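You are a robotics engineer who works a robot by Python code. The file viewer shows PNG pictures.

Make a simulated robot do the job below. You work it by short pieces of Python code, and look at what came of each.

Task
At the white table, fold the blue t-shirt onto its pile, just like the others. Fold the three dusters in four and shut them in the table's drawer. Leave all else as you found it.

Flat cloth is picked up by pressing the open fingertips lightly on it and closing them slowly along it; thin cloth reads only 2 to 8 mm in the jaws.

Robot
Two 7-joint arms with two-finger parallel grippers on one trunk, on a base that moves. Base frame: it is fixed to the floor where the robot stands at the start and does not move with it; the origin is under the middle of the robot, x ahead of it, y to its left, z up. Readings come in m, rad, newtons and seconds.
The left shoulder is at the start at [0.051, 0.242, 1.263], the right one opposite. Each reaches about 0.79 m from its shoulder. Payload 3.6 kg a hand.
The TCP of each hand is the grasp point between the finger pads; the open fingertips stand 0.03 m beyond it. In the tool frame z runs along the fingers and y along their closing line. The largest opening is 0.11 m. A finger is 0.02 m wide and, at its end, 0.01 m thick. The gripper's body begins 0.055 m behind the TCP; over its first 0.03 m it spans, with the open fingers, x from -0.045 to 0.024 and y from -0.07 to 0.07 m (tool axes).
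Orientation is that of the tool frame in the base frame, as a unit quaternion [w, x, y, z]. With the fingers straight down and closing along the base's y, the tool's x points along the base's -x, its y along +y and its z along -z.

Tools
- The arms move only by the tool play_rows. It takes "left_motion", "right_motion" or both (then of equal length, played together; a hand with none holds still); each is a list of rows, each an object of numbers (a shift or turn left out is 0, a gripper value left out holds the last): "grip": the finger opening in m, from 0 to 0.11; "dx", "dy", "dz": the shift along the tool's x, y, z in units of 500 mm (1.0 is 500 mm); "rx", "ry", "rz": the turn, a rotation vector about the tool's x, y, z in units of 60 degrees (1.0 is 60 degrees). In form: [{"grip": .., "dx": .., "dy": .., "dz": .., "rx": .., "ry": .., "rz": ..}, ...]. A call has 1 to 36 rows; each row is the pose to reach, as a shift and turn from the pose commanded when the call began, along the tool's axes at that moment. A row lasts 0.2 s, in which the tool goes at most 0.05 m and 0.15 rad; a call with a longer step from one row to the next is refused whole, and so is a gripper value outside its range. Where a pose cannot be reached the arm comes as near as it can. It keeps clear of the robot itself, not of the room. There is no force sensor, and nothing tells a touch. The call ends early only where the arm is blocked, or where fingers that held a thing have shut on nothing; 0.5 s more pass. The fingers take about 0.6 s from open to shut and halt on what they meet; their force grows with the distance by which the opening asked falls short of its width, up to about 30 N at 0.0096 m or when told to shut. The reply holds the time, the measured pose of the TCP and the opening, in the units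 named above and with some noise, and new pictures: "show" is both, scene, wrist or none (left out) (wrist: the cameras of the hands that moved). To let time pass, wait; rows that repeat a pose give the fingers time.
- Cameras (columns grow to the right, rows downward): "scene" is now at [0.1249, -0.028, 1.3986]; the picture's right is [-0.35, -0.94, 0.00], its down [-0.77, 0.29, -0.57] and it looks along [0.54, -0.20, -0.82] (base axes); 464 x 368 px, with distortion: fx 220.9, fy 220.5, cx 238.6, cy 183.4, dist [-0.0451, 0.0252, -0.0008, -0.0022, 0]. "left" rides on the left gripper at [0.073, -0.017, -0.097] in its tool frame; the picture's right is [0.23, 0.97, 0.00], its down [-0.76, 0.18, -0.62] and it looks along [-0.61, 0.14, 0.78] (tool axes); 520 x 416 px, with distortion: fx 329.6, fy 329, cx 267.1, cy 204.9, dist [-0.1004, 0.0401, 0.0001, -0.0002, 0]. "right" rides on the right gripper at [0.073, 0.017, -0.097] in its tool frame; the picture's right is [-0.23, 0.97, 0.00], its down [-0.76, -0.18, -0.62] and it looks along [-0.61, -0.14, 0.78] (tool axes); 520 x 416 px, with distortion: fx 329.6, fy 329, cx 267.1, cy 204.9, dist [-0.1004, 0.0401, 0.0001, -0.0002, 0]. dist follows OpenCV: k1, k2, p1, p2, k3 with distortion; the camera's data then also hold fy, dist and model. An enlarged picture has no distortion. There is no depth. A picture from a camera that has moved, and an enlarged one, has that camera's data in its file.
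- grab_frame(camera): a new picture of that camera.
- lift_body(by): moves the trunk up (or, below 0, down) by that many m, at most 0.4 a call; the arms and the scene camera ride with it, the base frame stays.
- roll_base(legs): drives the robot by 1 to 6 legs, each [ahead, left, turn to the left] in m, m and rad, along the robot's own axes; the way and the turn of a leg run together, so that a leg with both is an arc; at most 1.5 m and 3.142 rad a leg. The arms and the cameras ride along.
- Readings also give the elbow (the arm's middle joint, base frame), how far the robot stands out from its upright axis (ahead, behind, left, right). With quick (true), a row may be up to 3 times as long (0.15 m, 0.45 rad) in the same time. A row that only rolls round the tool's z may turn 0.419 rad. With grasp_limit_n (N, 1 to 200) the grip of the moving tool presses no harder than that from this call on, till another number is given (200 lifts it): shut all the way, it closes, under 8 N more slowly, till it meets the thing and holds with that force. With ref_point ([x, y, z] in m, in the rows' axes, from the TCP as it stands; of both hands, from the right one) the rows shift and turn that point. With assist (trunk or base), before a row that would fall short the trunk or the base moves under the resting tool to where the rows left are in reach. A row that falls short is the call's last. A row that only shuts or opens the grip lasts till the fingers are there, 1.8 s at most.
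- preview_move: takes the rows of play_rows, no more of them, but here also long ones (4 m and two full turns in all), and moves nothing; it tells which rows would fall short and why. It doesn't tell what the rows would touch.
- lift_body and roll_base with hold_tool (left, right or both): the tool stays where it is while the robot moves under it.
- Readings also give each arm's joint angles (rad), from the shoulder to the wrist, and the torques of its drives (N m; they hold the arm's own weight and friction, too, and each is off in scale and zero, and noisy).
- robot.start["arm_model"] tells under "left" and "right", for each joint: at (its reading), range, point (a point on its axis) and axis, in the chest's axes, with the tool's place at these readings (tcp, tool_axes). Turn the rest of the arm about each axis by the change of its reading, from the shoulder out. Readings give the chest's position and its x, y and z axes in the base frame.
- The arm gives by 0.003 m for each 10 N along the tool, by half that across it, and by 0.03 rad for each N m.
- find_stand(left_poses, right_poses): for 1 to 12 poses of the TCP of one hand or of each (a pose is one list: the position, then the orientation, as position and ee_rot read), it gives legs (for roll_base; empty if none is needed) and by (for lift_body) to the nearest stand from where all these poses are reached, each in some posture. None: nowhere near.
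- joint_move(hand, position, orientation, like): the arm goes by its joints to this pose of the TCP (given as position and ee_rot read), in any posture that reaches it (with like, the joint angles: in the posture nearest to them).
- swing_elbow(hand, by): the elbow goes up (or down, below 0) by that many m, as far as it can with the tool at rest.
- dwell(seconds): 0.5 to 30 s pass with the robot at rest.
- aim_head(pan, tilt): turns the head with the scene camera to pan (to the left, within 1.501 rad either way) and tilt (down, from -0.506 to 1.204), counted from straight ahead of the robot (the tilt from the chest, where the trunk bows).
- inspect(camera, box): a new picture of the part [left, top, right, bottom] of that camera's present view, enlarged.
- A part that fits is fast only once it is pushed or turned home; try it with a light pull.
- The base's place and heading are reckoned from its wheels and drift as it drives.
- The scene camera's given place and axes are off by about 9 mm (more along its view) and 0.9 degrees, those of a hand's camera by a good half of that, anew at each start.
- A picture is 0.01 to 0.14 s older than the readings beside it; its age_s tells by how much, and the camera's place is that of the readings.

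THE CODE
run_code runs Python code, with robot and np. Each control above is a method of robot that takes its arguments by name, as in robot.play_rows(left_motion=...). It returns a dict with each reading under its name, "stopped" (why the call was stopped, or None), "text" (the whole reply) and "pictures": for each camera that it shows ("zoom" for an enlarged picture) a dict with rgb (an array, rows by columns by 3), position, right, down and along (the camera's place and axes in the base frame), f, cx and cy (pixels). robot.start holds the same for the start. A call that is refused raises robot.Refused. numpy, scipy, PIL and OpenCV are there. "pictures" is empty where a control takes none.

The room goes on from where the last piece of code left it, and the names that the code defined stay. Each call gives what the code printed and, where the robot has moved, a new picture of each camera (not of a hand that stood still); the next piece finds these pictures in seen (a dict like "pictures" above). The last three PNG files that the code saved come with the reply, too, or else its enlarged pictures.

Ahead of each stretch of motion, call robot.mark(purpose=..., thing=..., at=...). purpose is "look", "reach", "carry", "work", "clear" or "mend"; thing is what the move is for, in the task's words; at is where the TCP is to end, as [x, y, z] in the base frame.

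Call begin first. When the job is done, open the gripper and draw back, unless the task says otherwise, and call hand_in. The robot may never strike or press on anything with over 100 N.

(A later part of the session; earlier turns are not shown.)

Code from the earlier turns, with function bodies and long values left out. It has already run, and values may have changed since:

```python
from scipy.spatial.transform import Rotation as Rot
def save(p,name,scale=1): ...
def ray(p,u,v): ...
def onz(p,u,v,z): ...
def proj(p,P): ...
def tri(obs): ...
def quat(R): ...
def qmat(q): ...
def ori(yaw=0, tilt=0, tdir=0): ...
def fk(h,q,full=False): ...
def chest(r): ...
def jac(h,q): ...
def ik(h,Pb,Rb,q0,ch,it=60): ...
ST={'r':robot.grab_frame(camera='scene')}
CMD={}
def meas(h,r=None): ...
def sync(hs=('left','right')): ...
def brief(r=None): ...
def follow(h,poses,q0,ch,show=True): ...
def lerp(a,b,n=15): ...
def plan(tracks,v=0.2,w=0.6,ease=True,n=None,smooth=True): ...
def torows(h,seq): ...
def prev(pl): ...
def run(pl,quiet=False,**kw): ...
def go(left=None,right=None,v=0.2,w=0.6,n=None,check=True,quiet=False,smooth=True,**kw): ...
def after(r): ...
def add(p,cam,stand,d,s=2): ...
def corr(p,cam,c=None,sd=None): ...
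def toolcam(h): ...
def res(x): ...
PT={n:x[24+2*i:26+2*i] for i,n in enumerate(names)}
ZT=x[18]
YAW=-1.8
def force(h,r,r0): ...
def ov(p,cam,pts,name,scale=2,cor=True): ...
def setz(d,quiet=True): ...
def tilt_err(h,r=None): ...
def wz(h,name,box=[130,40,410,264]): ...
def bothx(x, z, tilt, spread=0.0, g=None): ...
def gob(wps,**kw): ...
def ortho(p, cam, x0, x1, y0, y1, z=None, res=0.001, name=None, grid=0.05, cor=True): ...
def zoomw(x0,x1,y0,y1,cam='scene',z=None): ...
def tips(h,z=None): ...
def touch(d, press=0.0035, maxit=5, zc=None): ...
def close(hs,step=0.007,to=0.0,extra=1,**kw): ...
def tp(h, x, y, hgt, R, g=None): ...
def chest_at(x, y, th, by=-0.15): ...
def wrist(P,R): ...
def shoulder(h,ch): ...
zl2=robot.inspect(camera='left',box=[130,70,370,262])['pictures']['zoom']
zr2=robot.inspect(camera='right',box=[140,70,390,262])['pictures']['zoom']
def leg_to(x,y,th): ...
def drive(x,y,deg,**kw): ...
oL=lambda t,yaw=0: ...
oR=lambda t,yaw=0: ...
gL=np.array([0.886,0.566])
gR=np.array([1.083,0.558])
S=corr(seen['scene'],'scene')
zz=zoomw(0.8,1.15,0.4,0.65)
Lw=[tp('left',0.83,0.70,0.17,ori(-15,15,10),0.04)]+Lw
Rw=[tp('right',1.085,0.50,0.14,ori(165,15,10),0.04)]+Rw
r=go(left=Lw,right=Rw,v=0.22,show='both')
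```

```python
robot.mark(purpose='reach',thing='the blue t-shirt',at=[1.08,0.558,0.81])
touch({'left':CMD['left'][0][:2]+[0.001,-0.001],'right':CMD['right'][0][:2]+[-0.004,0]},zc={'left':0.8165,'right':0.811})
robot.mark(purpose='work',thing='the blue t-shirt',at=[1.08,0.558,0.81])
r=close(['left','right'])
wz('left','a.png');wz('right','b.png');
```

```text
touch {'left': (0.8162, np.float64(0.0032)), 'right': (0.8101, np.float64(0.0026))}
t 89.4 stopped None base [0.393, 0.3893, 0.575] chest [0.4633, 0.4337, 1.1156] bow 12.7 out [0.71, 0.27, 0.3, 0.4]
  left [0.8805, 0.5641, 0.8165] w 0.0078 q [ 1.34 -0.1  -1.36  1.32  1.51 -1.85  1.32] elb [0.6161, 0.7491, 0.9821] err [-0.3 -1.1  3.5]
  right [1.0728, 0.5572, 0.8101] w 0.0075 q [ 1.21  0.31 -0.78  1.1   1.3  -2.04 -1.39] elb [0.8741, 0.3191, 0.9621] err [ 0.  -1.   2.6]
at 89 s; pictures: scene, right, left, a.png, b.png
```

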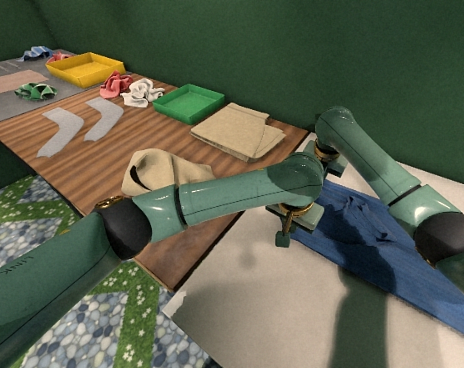

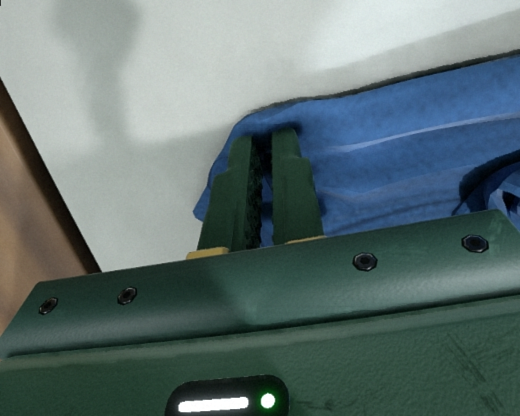

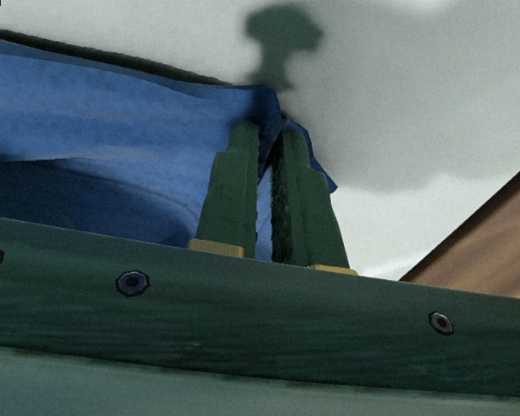

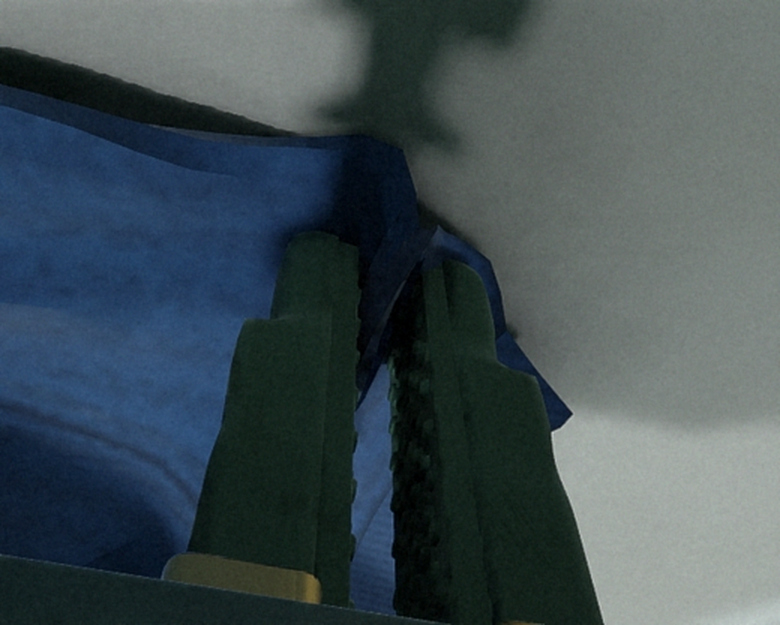

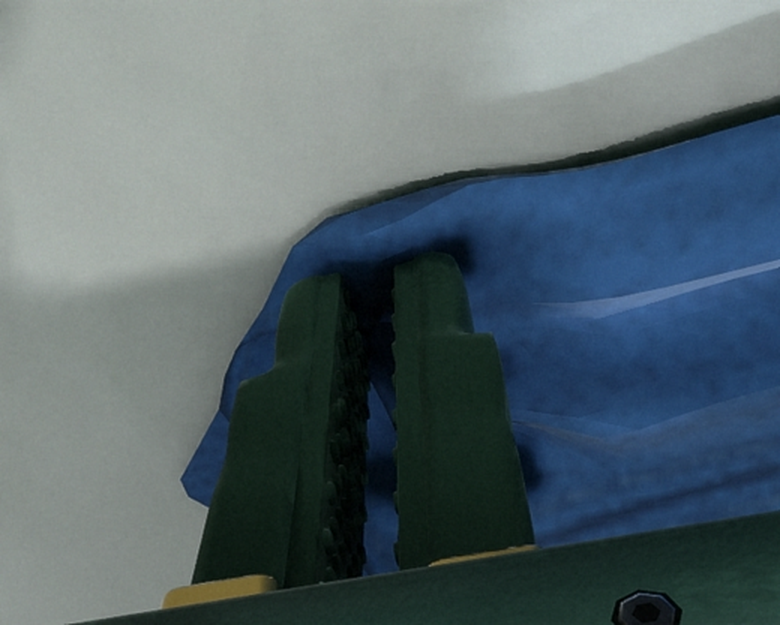

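```python
pL=CMD['left'][0].copy();pR=CMD['right'][0].copy()
robot.mark(purpose='work',thing='the blue t-shirt',at=list(pR+[0,-0.03,0.07]))
r=go(left=[(pL+[0,-0.005,0.03],),(pL+[-0.001,-0.03,0.07],)],right=[(pR+[0,-0.005,0.03],),(pR+[-0.001,-0.03,0.07],)],v=0.12)
wz('left','a.png',[100,0,440,272]);wz('right','b.png',[100,0,440,272]);
z=robot.inspect(camera='scene',box=[270,110,420,230])['pictures']['zoom'];save(z,'c.png',1.5)
```

```text
t 91.1 stopped None base [0.393, 0.3893, 0.575] chest [0.4641, 0.434, 1.1152] bow 12.7 out [0.7, 0.27, 0.3, 0.43]
  left [0.8799, 0.5348, 0.8836] w 0.004 q [ 1.47 -0.17 -1.33  1.36  1.7  -2.    1.48] elb [0.636, 0.737, 1.0219] err [ 0.1 -0.4  0.6]
  right [1.0721, 0.5277, 0.8773] w 0.0029 q [ 1.25  0.41 -0.73  1.3   1.56 -2.34 -1.2 ] elb [0.8899, 0.2919, 0.9789] err [ 0.3 -0.5 -0.2]
at 91 s; pictures: scene, right, left, a.png, b.png, c.png
```

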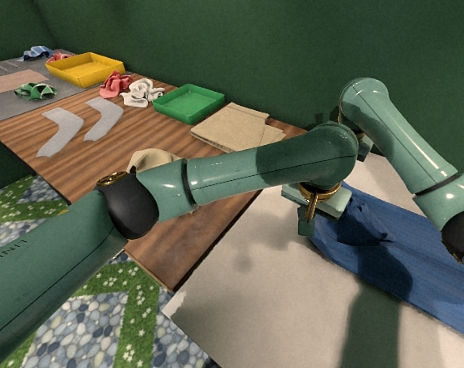

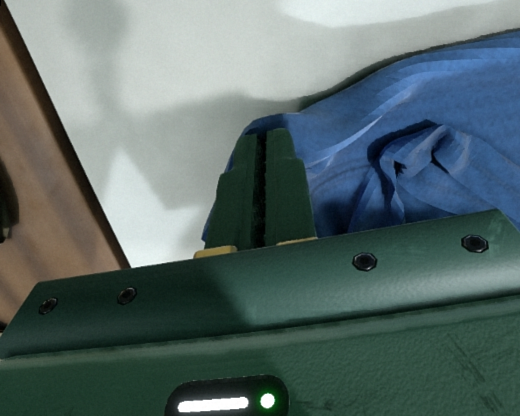

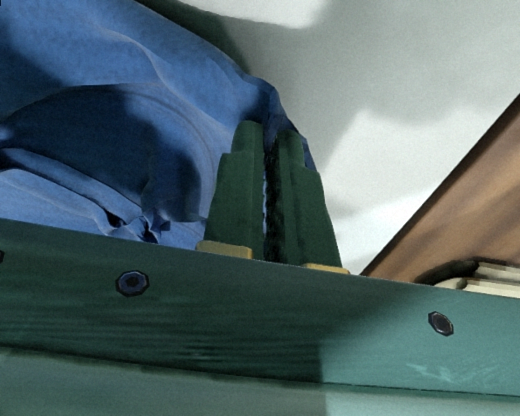

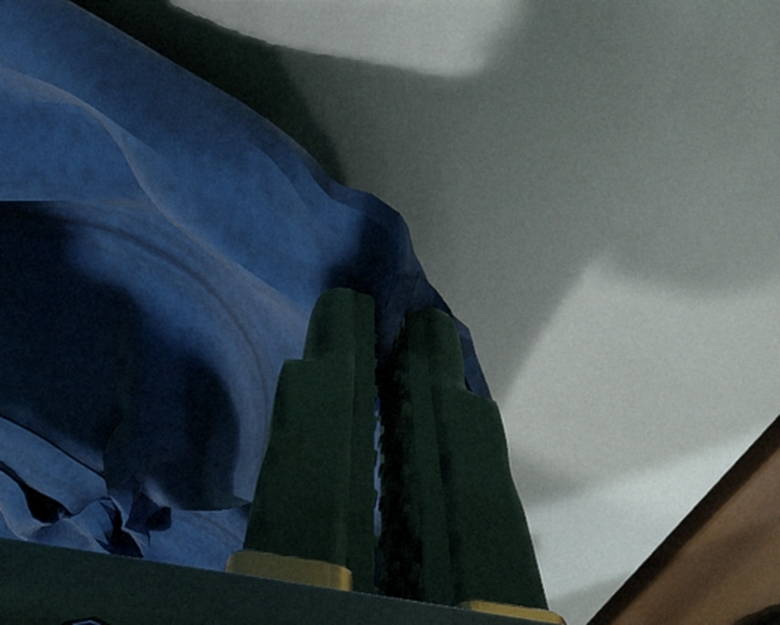

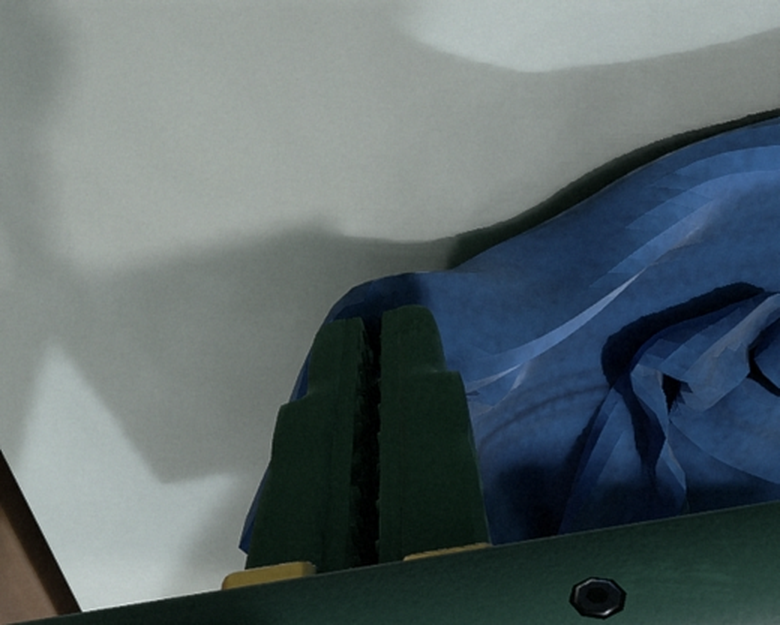

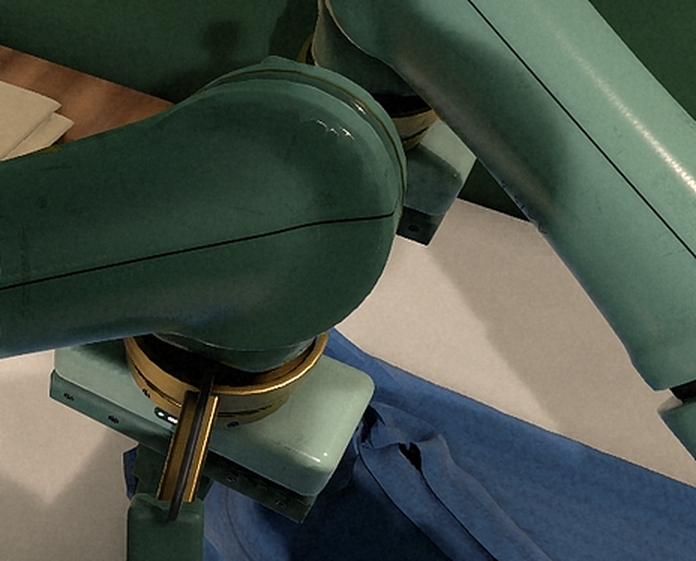

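```python
robot.mark(purpose='work',thing='the blue t-shirt',at=[1.06,0.02,0.94])
def rotx(R,deg): return Rot.from_euler('x',deg,degrees=True).as_matrix()@R
Lw=[tp('left',0.884,0.43,0.135,rotx(oL(12),15))];Rw=[tp('right',1.078,0.424,0.135,rotx(oR(12),15))]
r=go(left=Lw,right=Rw,v=0.13)
r=drive(0.383,-0.02,33)
wz('left','a.png',[100,0,440,272]);wz('right','b.png',[100,0,440,272]);
```

```text
PREVIEW: left hand would fall short: row 5, 6, 7 (row 5: joint 2 at its end (1 is at the shoulder); short by 0.025 m and 0.052 rad; no clear posture reaches the last pose from here; it does with the base -0.071 m ahead and -0.071 to the left; it does with the tool turned by [-0.506, 0.035, -0.105] rad about the base axes; with assist the robot looks for a place from which the rows are in reach)
Traceback (most recent call last):
  File "code34", line 5, in <module>
    r=go(left=Lw,right=Rw,v=0.13)
  File "code9", line 53, in go
    if 'short' in t and 'would fall short' in t: print('PREVIEW:',t);raise RuntimeError('would fall short')
                                                                     ^^^^^^^^^^^^^^^^^^^^^^^^^^^^^^^^^^^^^^
RuntimeError: would fall short
at 91 s; pictures: scene
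```

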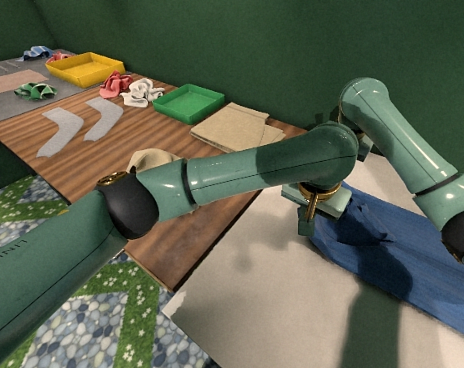

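```python
Lw=[tp('left',0.885,0.515,0.125,oL(12))];Rw=[tp('right',1.079,0.509,0.125,oR(12))]
r=go(left=Lw,right=Rw,v=0.13)
r=drive(0.381,-0.07,33)
wz('left','a.png',[100,0,440,272]);wz('right','b.png',[100,0,440,272]);
z=robot.inspect(camera='scene',box=[200,110,464,320])['pictures']['zoom'];save(z,'c.png',2)
```

```text
t 92.7 stopped None base [0.393, 0.3893, 0.575] chest [0.464, 0.4338, 1.1156] bow 12.7 out [0.69, 0.27, 0.31, 0.45]
  left [0.8787, 0.5146, 0.9392] w 0.004 q [ 1.58 -0.22 -1.29  1.34  1.84 -2.1   1.58] elb [0.6481, 0.7238, 1.058] err [-0.1 -0.6  1.4]
  right [1.0735, 0.5085, 0.9325] w 0.0029 q [ 1.35  0.49 -0.76  1.37  1.8  -2.51 -1.04] elb [0.9039, 0.2759, 1.008] err [ 0.7 -0.7  0.2]
t 96.4 stopped None base [0.3845, -0.0762, 0.568] chest [0.4531, -0.0304, 1.1157] bow 12.7 out [0.69, 0.29, 0.3, 0.45]
  left [0.8679, 0.0498, 0.9385] w 0.004 q [ 1.58 -0.22 -1.29  1.34  1.84 -2.1   1.58] elb [0.6379, 0.2601, 1.058] err [0. 0. 0.]
  right [1.0625, 0.0434, 0.9325] w 0.0029 q [ 1.35  0.49 -0.76  1.37  1.8  -2.51 -1.04] elb [0.8931, -0.1889, 1.0081] err [0. 0. 0.]
at 96 s; pictures: scene, right, left, a.png, b.png, c.png
```

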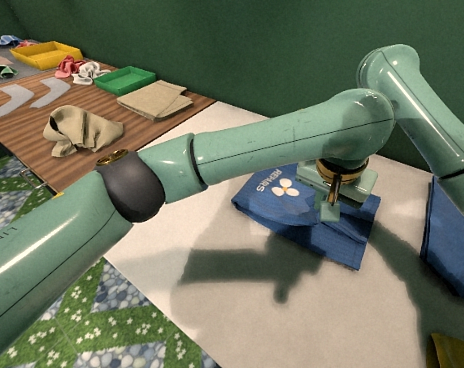

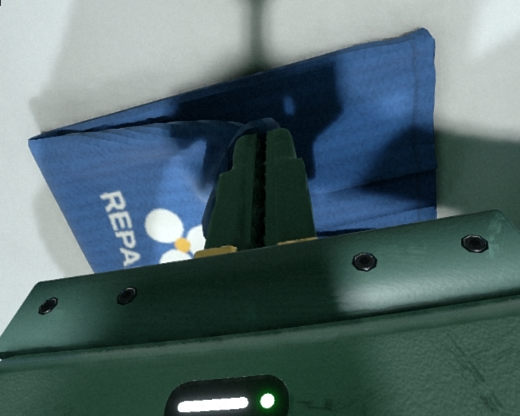

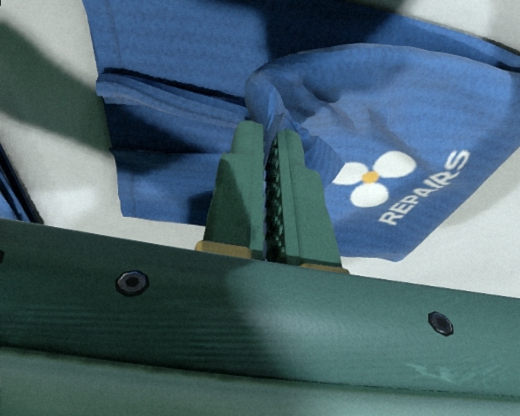

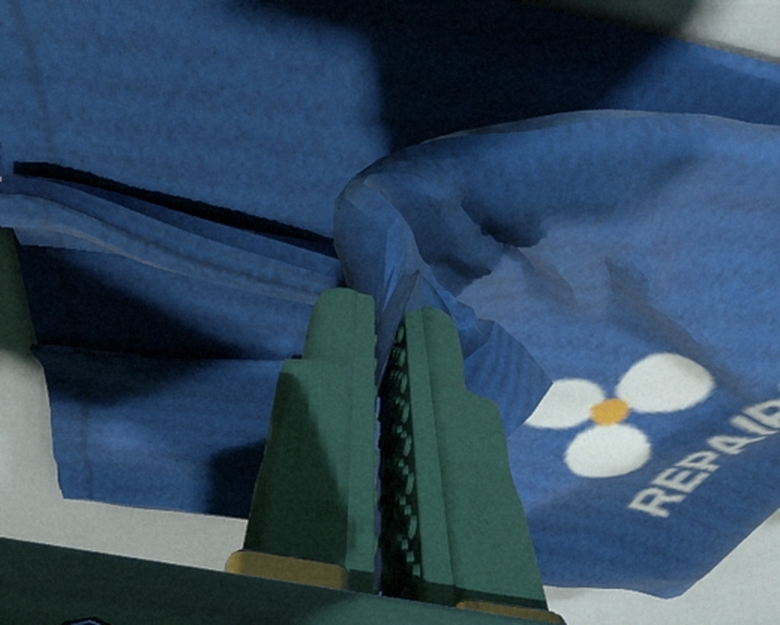

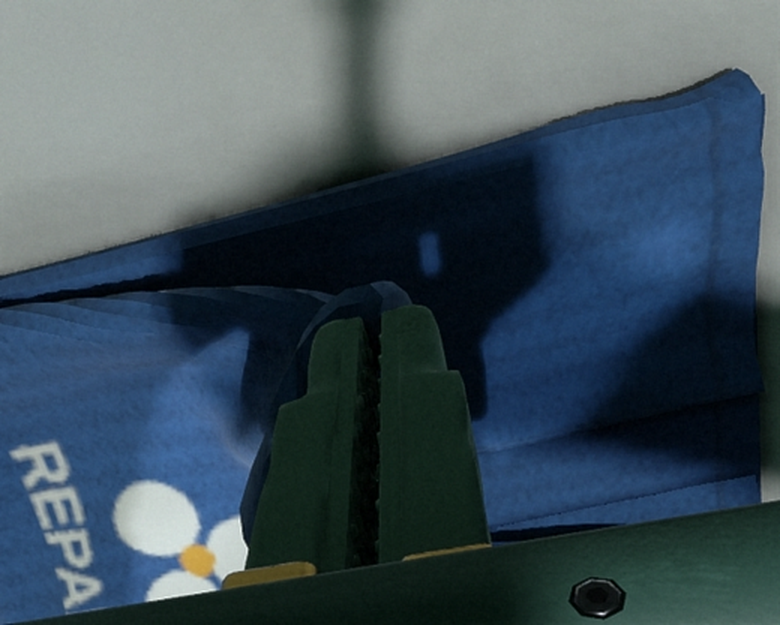

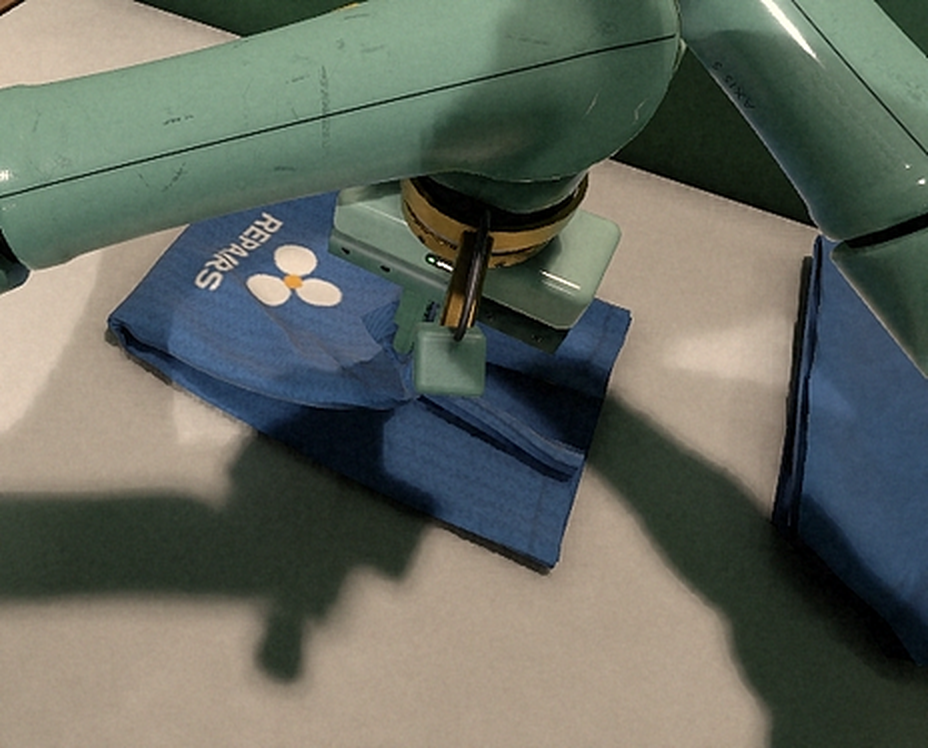

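```python
a=ortho(z,'scene',0.78,1.16,-0.22,0.38,z=ZT+0.006,res=0.001)
pl_,pr_=seen['left'],seen['right']
b=ortho(pl_,'left',0.78,1.16,-0.22,0.38,z=ZT+0.006);c=ortho(pr_,'right',0.78,1.16,-0.22,0.38,z=ZT+0.006)
save(np.vstack([a,b,c]),'a.png')
```

```text
at 96 s; pictures: a.png
```

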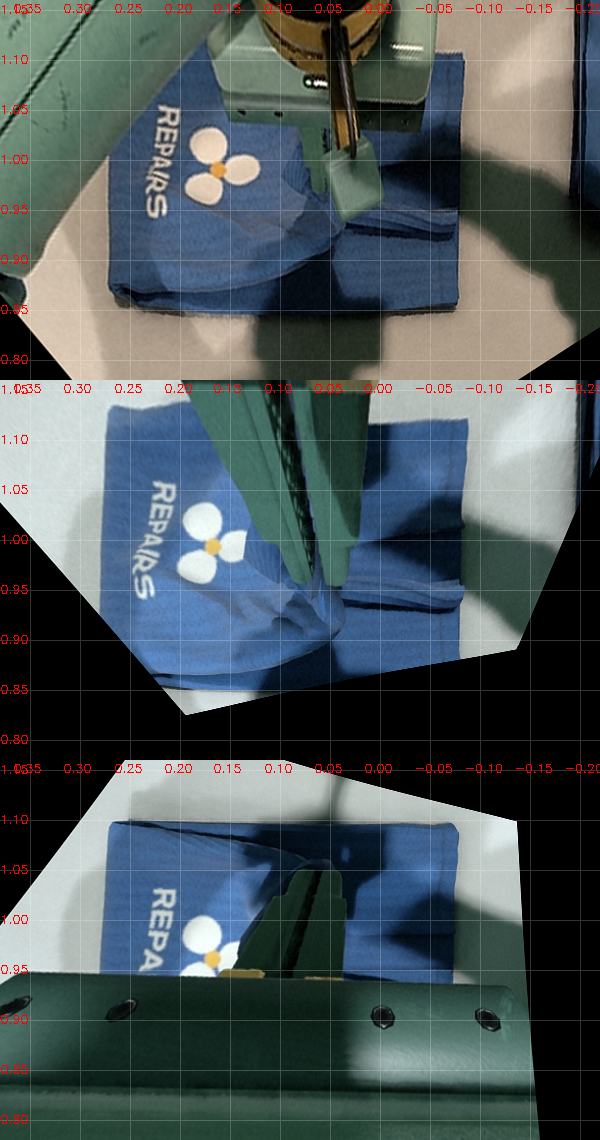

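```python
robot.mark(purpose='work',thing='the blue t-shirt',at=[1.068,-0.05,0.835])
r=drive(0.385,-0.175,32.5,hold_tool='both')
Lw=[tp('left',0.876,-0.02,0.07,oL(10)),tp('left',0.877,-0.048,0.024,oL(8))]
Rw=[tp('right',1.072,-0.024,0.07,oR(10)),tp('right',1.073,-0.052,0.024,oR(8))]
r=go(left=Lw,right=Rw,v=0.1)
wz('left','a.png',[100,0,440,272]);wz('right','b.png',[100,0,440,272]);
z=robot.inspect(camera='scene',box=[170,90,400,272])['pictures']['zoom'];save(z,'c.png',2)
```

```text
t 99.2 stopped None base [0.3843, -0.1721, 0.567] chest [0.4535, -0.13, 1.1158] bow 12.7 out [0.74, 0.31, 0.3, 0.36]
  left [0.8675, 0.0488, 0.9385] w 0.004 q [ 1.57  0.01 -1.24  1.44  1.87 -2.1   1.44] elb [0.6111, 0.228, 1.051] err [0. 0. 0.]
  right [1.0616, 0.0421, 0.9318] w 0.0029 q [ 1.48  0.18 -0.79  0.96  1.52 -2.31 -1.23] elb [0.8731, -0.1919, 1.0379] err [0. 0. 0.]
t 101.7 stopped None base [0.3843, -0.172, 0.567] chest [0.4533, -0.1305, 1.1159] bow 12.6 out [0.7, 0.31, 0.31, 0.43]
  left [0.8726, -0.0487, 0.8372] w 0.004 q [ 1.4  -0.25 -1.38  1.2   1.63 -1.93  1.4 ] elb [0.6279, 0.143, 1.005] err [-0.2 -0.8 -0. ]
  right [1.0692, -0.0523, 0.8324] w 0.0028 q [ 1.2   0.43 -0.74  1.21  1.49 -2.18 -1.35] elb [0.8739, -0.2818, 0.9681] err [ 0.4 -0.4  0.7]
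at 102 s; pictures: scene, right, left, a.png, b.png, c.png
```

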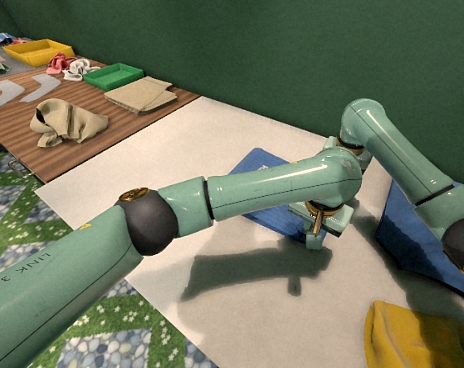

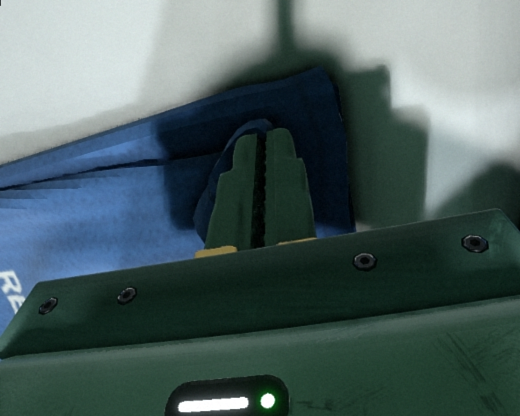

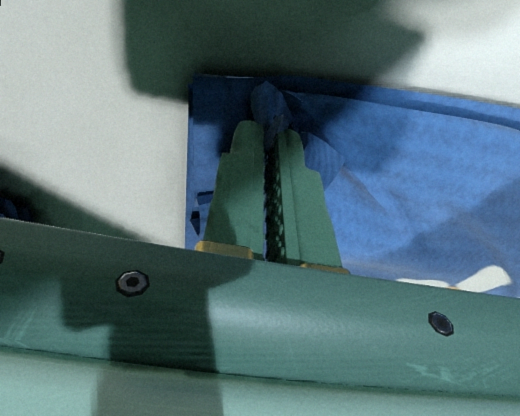

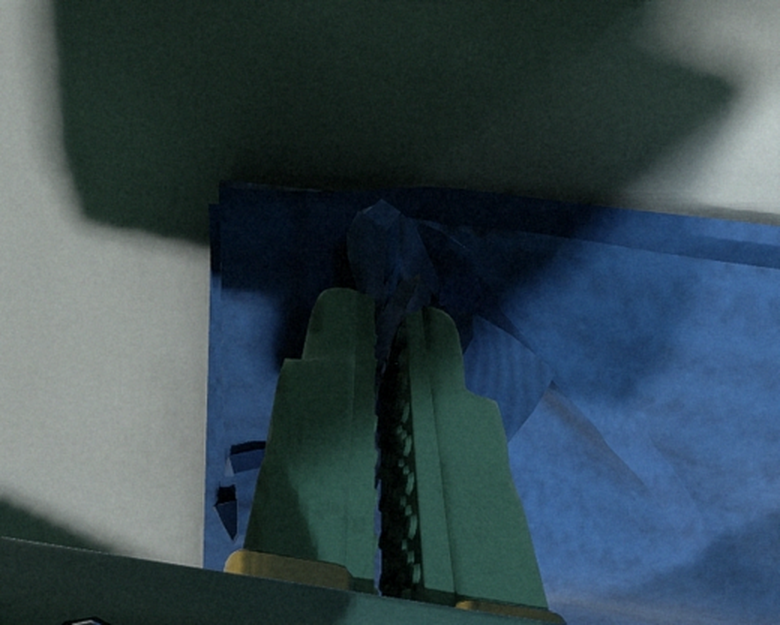

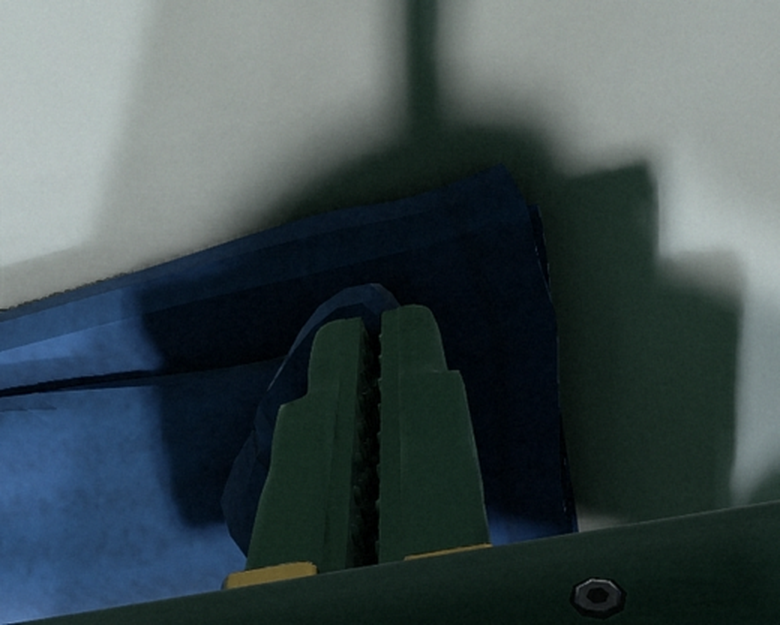

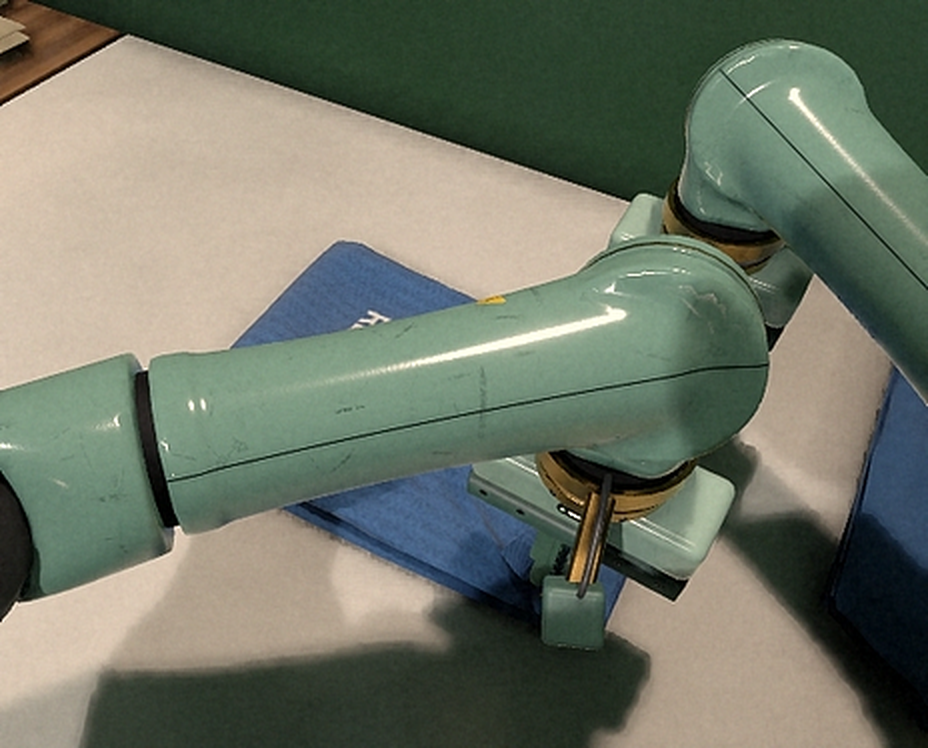

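```python
Lw=[tp('left',0.876,-0.050,0.018,oL(6),0.0),tp('left',0.876,-0.066,0.016,oL(5),0.03),tp('left',0.882,-0.095,0.016,oL(5),0.04),tp('left',0.878,-0.085,0.075,oL(5),0.06)]
Rw=[tp('right',1.084,-0.057,0.019,oR(8),0.0),tp('right',1.083,-0.072,0.017,oR(8),0.03),tp('right',1.074,-0.10,0.017,oR(8),0.04),tp('right',1.072,-0.09,0.075,oR(8),0.06)]
robot.mark(purpose='clear',thing='the blue t-shirt',at=list(Rw[-1][0]))
print(prev(plan({'left':Lw,'right':Rw},v=0.06)))
```

```text
left hand would fall short: row 6, 7, 8 (row 6: joint 2 at its end (1 is at the shoulder); short by 0.004 m and 0.0 rad; another posture of the arm reaches the last pose; with assist the robot looks for a place from which the rows are in reach)
at 102 s; pictures: scene
```

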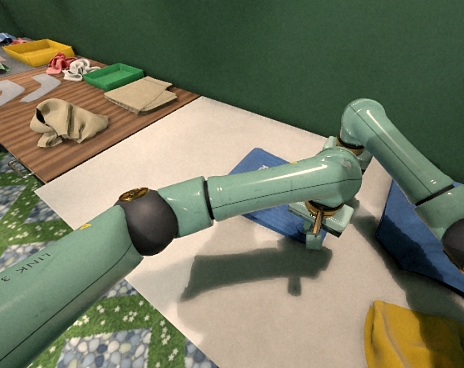

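```python
Lw=[tp('left',0.876,-0.050,0.018,oL(6),0.0),tp('left',0.876,-0.066,0.017,rotx(oL(5),-4),0.03),tp('left',0.882,-0.095,0.018,rotx(oL(5),-9),0.04),tp('left',0.878,-0.085,0.075,rotx(oL(5),-8),0.06)]
r=go(left=Lw,right=Rw,v=0.06)
def bright(p,g=0.6):
    q=dict(p);q['rgb']=(255*(p['rgb']/255.)**g).astype('uint8');return q
def wz(h,name,box=[130,40,410,264],g=0.65):
    z=robot.inspect(camera=h,box=box)['pictures']['zoom'];save(bright(z,g),name,1.5);return z
zl=wz('left','a.png',[100,0,440,272]);zr=wz('right','b.png',[100,0,440,272]);
```

```text
t 105.7 stopped None base [0.3843, -0.172, 0.567] chest [0.4533, -0.1309, 1.1157] bow 12.7 out [0.68, 0.31, 0.31, 0.47]
  left [0.8753, -0.0813, 0.888] w 0.0589 q [ 1.47 -0.32 -1.28  1.13  1.8  -1.98  1.41] elb [0.6379, 0.1281, 1.0291] err [-0.1 -0.5 -0.1]
  right [1.0679, -0.0903, 0.8833] w 0.0589 q [ 1.25  0.57 -0.74  1.37  1.74 -2.36 -1.2 ] elb [0.8868, -0.3201, 0.9878] err [ 0.1 -0.4  0.6]
at 106 s; pictures: scene, right, left, a.png, b.png
```

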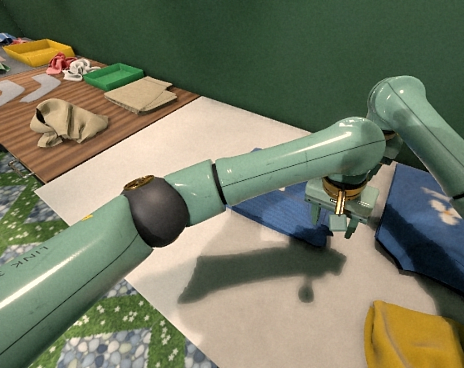

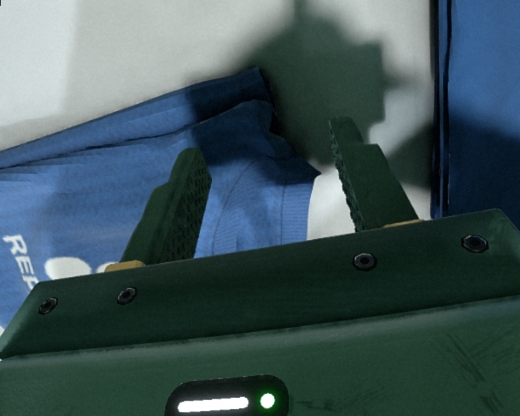

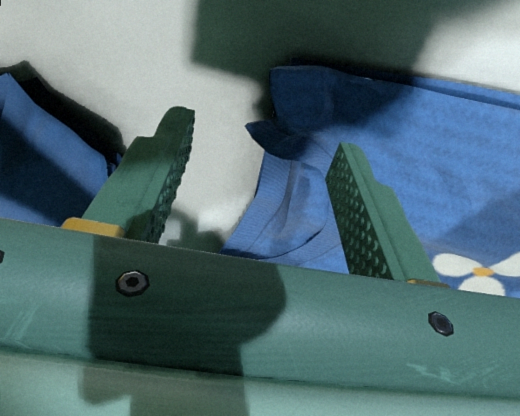

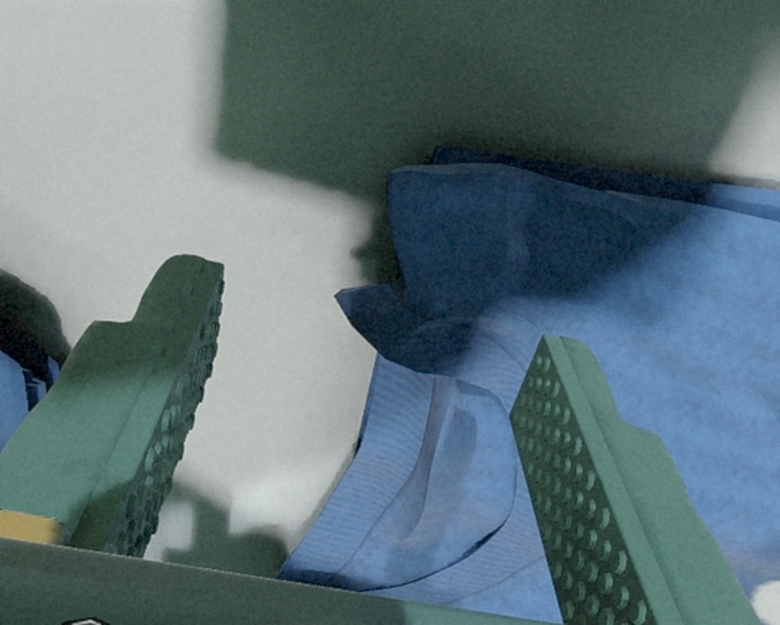

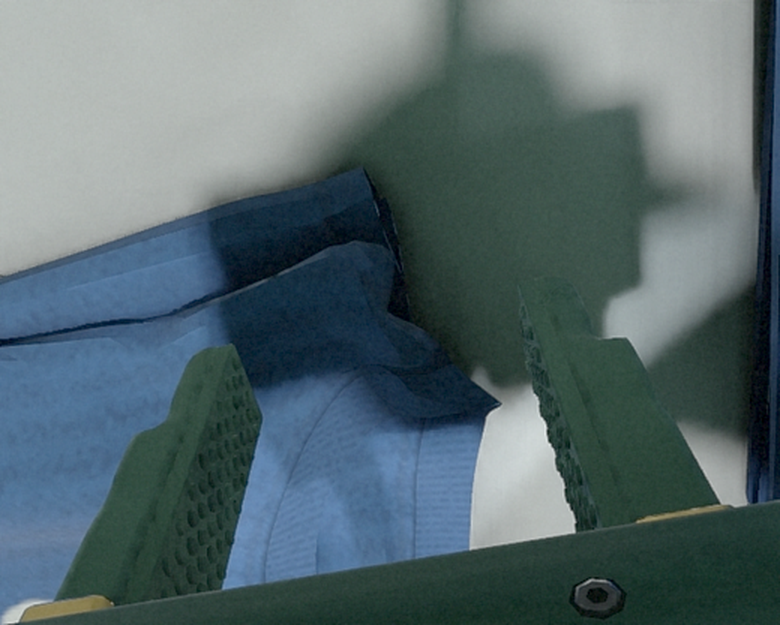

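```python
b=ortho(bright(zl,.65),'left',0.81,0.99,-0.15,0.05,z=ZT+0.008,res=0.0004,grid=0.02);c=ortho(bright(zr,.65),'right',0.96,1.14,-0.15,0.05,z=ZT+0.008,res=0.0004,grid=0.02)
save(np.vstack([c,b]),'a.png')
b=ortho(bright(seen['left'],.65),'left',0.8,1.15,-0.15,0.3,z=ZT+0.008);c=ortho(bright(seen['right'],.65),'right',0.8,1.15,-0.15,0.3,z=ZT+0.008)
save(np.hstack([c,b]),'b.png')
z=robot.inspect(camera='scene',box=[210,140,400,290])['pictures']['zoom'];save(z,'c.png',2)
```

```text
at 106 s; pictures: a.png, b.png, c.png
```

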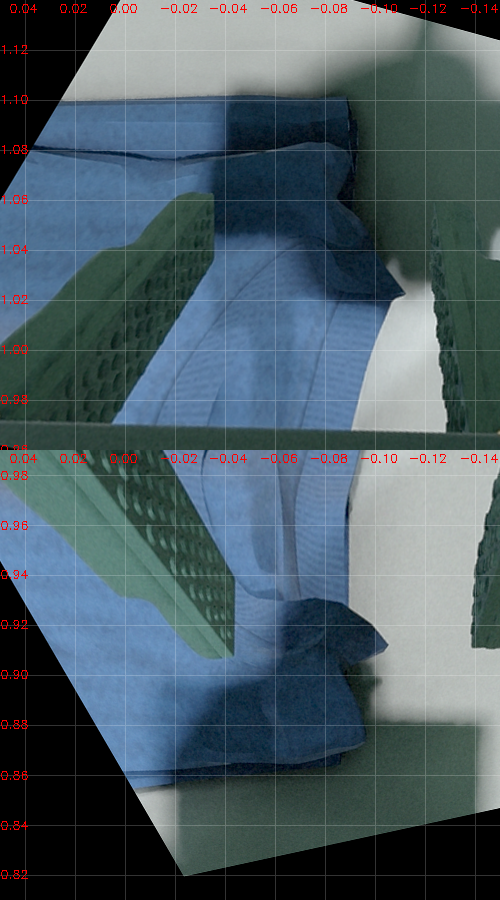

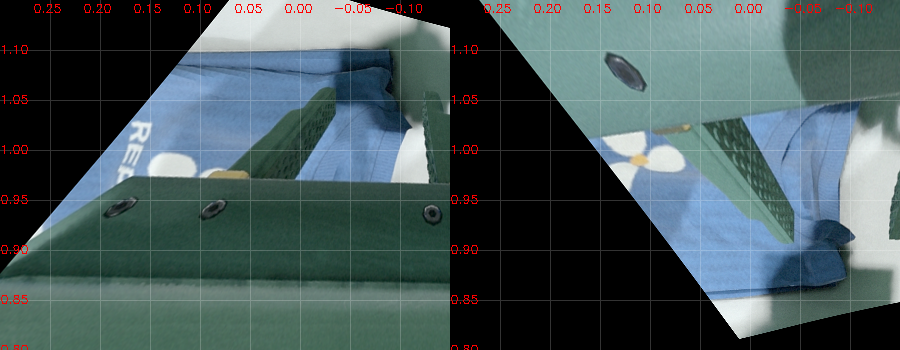

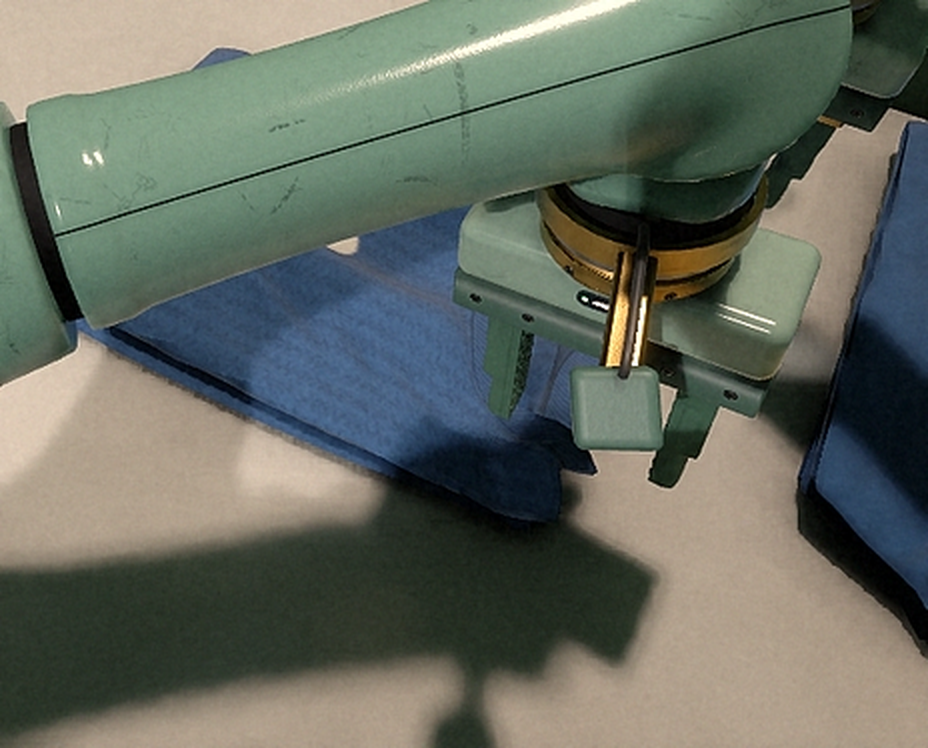

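```python
RLg=rotx(oL(0),4);RRg=rotx(oR(0),4)
Lw=[tp('left',0.884,-0.076,0.035,RLg,0.052),tp('left',0.884,-0.076,0.012,RLg,0.052)]
Rw=[tp('right',1.066,-0.074,0.035,RRg,0.052),tp('right',1.066,-0.074,0.012,RRg,0.052)]
robot.mark(purpose='reach',thing='the blue t-shirt',at=list(Rw[-1][0]))
t=prev(plan({'left':Lw,'right':Rw},v=0.1));print(t)
if 'short' in t:
    drive(0.386,-0.215,31,hold_tool='both')
r=go(left=Lw,right=Rw,v=0.1,show='wrist')
ov(bright(r['pictures']['left']),'left',tips('left'),'a.png',1.5);ov(bright(r['pictures']['right']),'right',tips('right'),'b.png',1.5);
```

```text
left hand would fall short: row 3, 4, 5, 6 (row 3: joint 2 at its end (1 is at the shoulder); short by 0.006 m and 0.035 rad; the last pose is in reach with the trunk moved by -0.15 m; with assist the robot looks for a place from which the rows are in reach)
t 107.9 stopped None base [0.385, -0.2187, 0.54] chest [0.4562, -0.1763, 1.1158] bow 12.7 out [0.71, 0.32, 0.3, 0.42]
  left [0.8752, -0.0821, 0.8882] w 0.0589 q [ 1.47 -0.16 -1.26  1.25  1.84 -2.    1.41] elb [0.6363, 0.1239, 1.0231] err [0. 0. 0.]
  right [1.0681, -0.091, 0.8834] w 0.0589 q [ 1.32  0.4  -0.78  1.2   1.64 -2.31 -1.24] elb [0.8831, -0.321, 0.9962] err [0. 0. 0.]
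t 109.6 stopped None base [0.385, -0.2187, 0.54] chest [0.456, -0.1763, 1.1158] bow 12.6 out [0.73, 0.32, 0.31, 0.4]
  left [0.8835, -0.0781, 0.8255] w 0.0519 q [ 1.44 -0.32 -1.39  0.96  1.75 -2.02  1.34] elb [0.645, 0.074, 1.018] err [-0.5 -0.   0.1]
  right [1.0658, -0.0761, 0.8199] w 0.0519 q [ 1.27  0.32 -0.74  0.98  1.55 -2.09 -1.49] elb [0.8709, -0.3021, 0.9791] err [-0.2 -0.  -0. ]
at 110 s; pictures: scene, right, left, a.png, b.png
```

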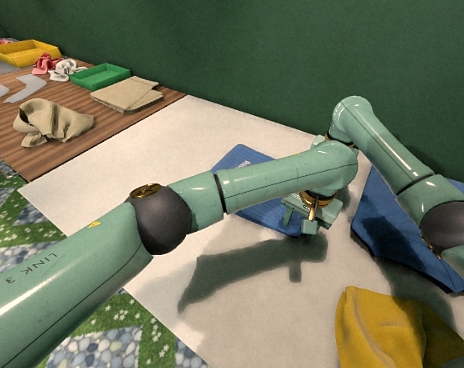

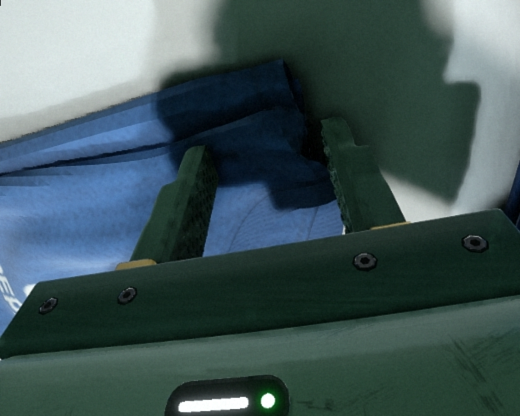

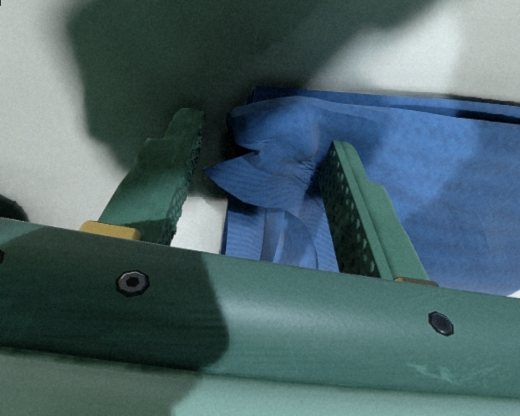

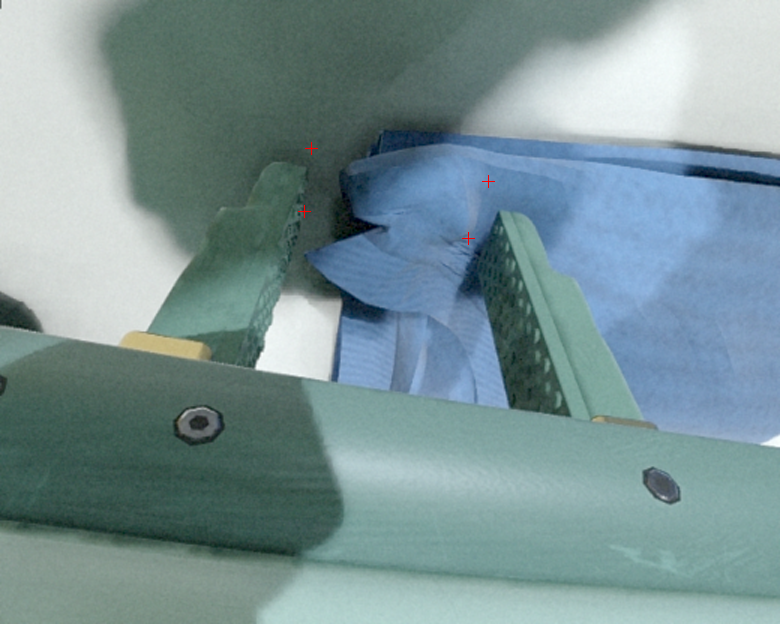

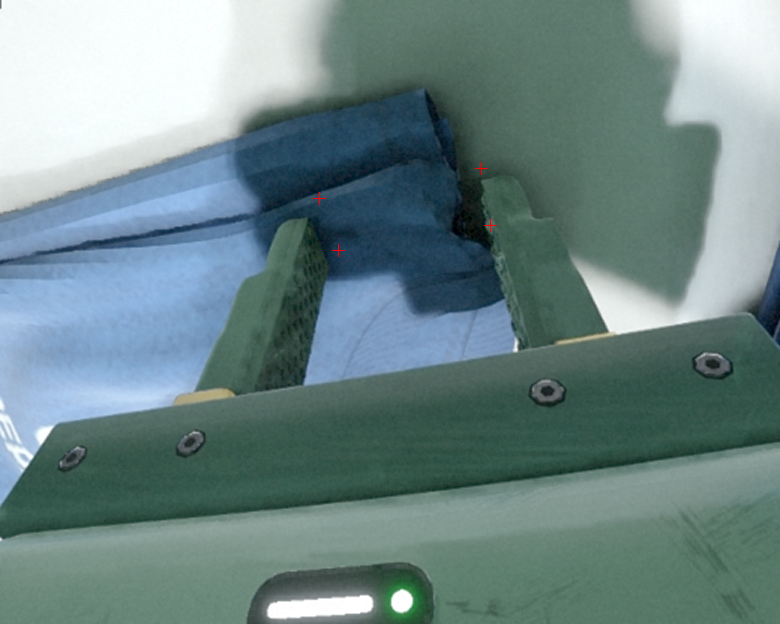

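```python
touch({'left':CMD['left'][0][:2]+[0.0,0.009],'right':CMD['right'][0][:2]+[-0.001,0.003]},press=0.005,zc={'left':0.8155,'right':0.8095})
robot.mark(purpose='work',thing='the blue t-shirt',at=list(CMD['right'][0]))
r=close(['left','right'])
wz('left','a.png');wz('right','b.png');
```

```text
touch {'left': (0.8161, np.float64(0.0056)), 'right': (0.81, np.float64(0.0055))}
t 113.6 stopped None base [0.385, -0.2187, 0.54] chest [0.4535, -0.1766, 1.116] bow 12.5 out [0.73, 0.32, 0.31, 0.39]
  left [0.8837, -0.07, 0.8185] w 0.0076 q [ 1.43 -0.31 -1.39  0.95  1.72 -2.    1.3 ] elb [0.6429, 0.0761, 1.0142] err [-0.3 -0.9  8. ]
  right [1.064, -0.0717, 0.8128] w 0.0087 q [ 1.26  0.31 -0.74  0.95  1.52 -2.05 -1.52] elb [0.869, -0.2991, 0.977] err [-1.   1.4  8.3]
at 114 s; pictures: scene, right, left, a.png, b.png
```

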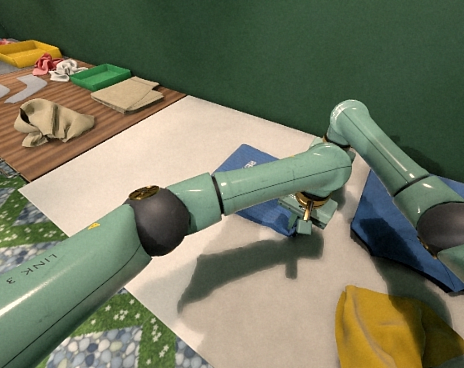

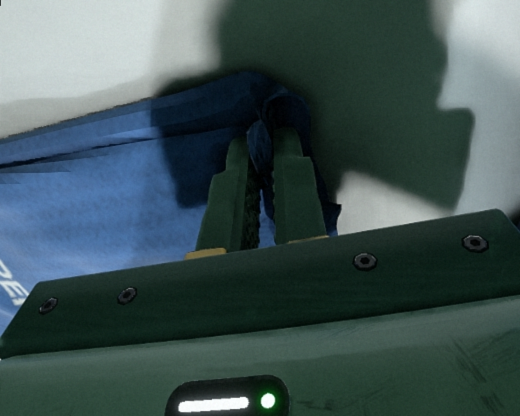

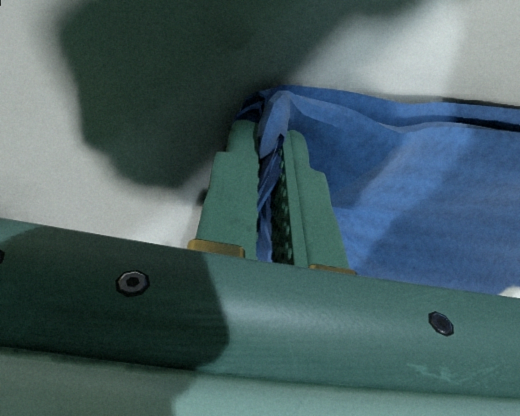

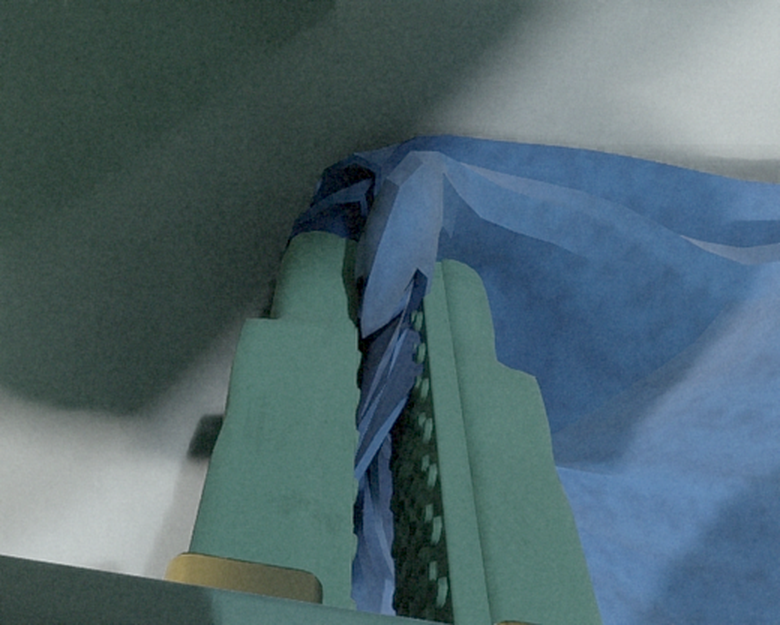

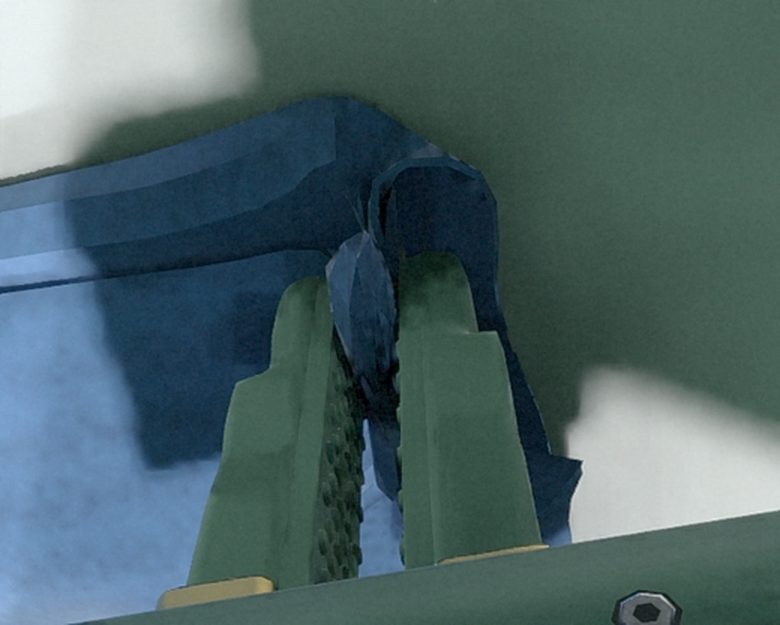

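```python
pL=meas('left')[0];pR=meas('right')[0]
robot.mark(purpose='carry',thing='the blue t-shirt',at=list(pR+[0,0.02,0.06]))
r=go(left=[(pL+[0,0.02,0.06],oL(3))],right=[(pR+[0,0.02,0.06],oR(3))],v=0.08)
wz('left','a.png',[100,0,440,272]);wz('right','b.png',[100,0,440,272]);
z=robot.inspect(camera='scene',box=[240,160,370,264])['pictures']['zoom'];save(bright(z,.7),'c.png',2)
```

```text
t 116.2 stopped None base [0.385, -0.2187, 0.54] chest [0.4563, -0.1757, 1.1159] bow 12.7 out [0.74, 0.32, 0.3, 0.38]
  left [0.8836, -0.0501, 0.878] w 0.0065 q [ 1.51 -0.18 -1.32  1.15  1.86 -2.08  1.4 ] elb [0.641, 0.12, 1.035] err [-0.1 -0.1 -0.5]
  right [1.0644, -0.0513, 0.873] w 0.0068 q [ 1.39  0.25 -0.77  0.93  1.6  -2.26 -1.35] elb [0.8751, -0.272, 1.011] err [0.4 0.4 0.2]
at 116 s; pictures: scene, right, left, a.png, b.png, c.png
```

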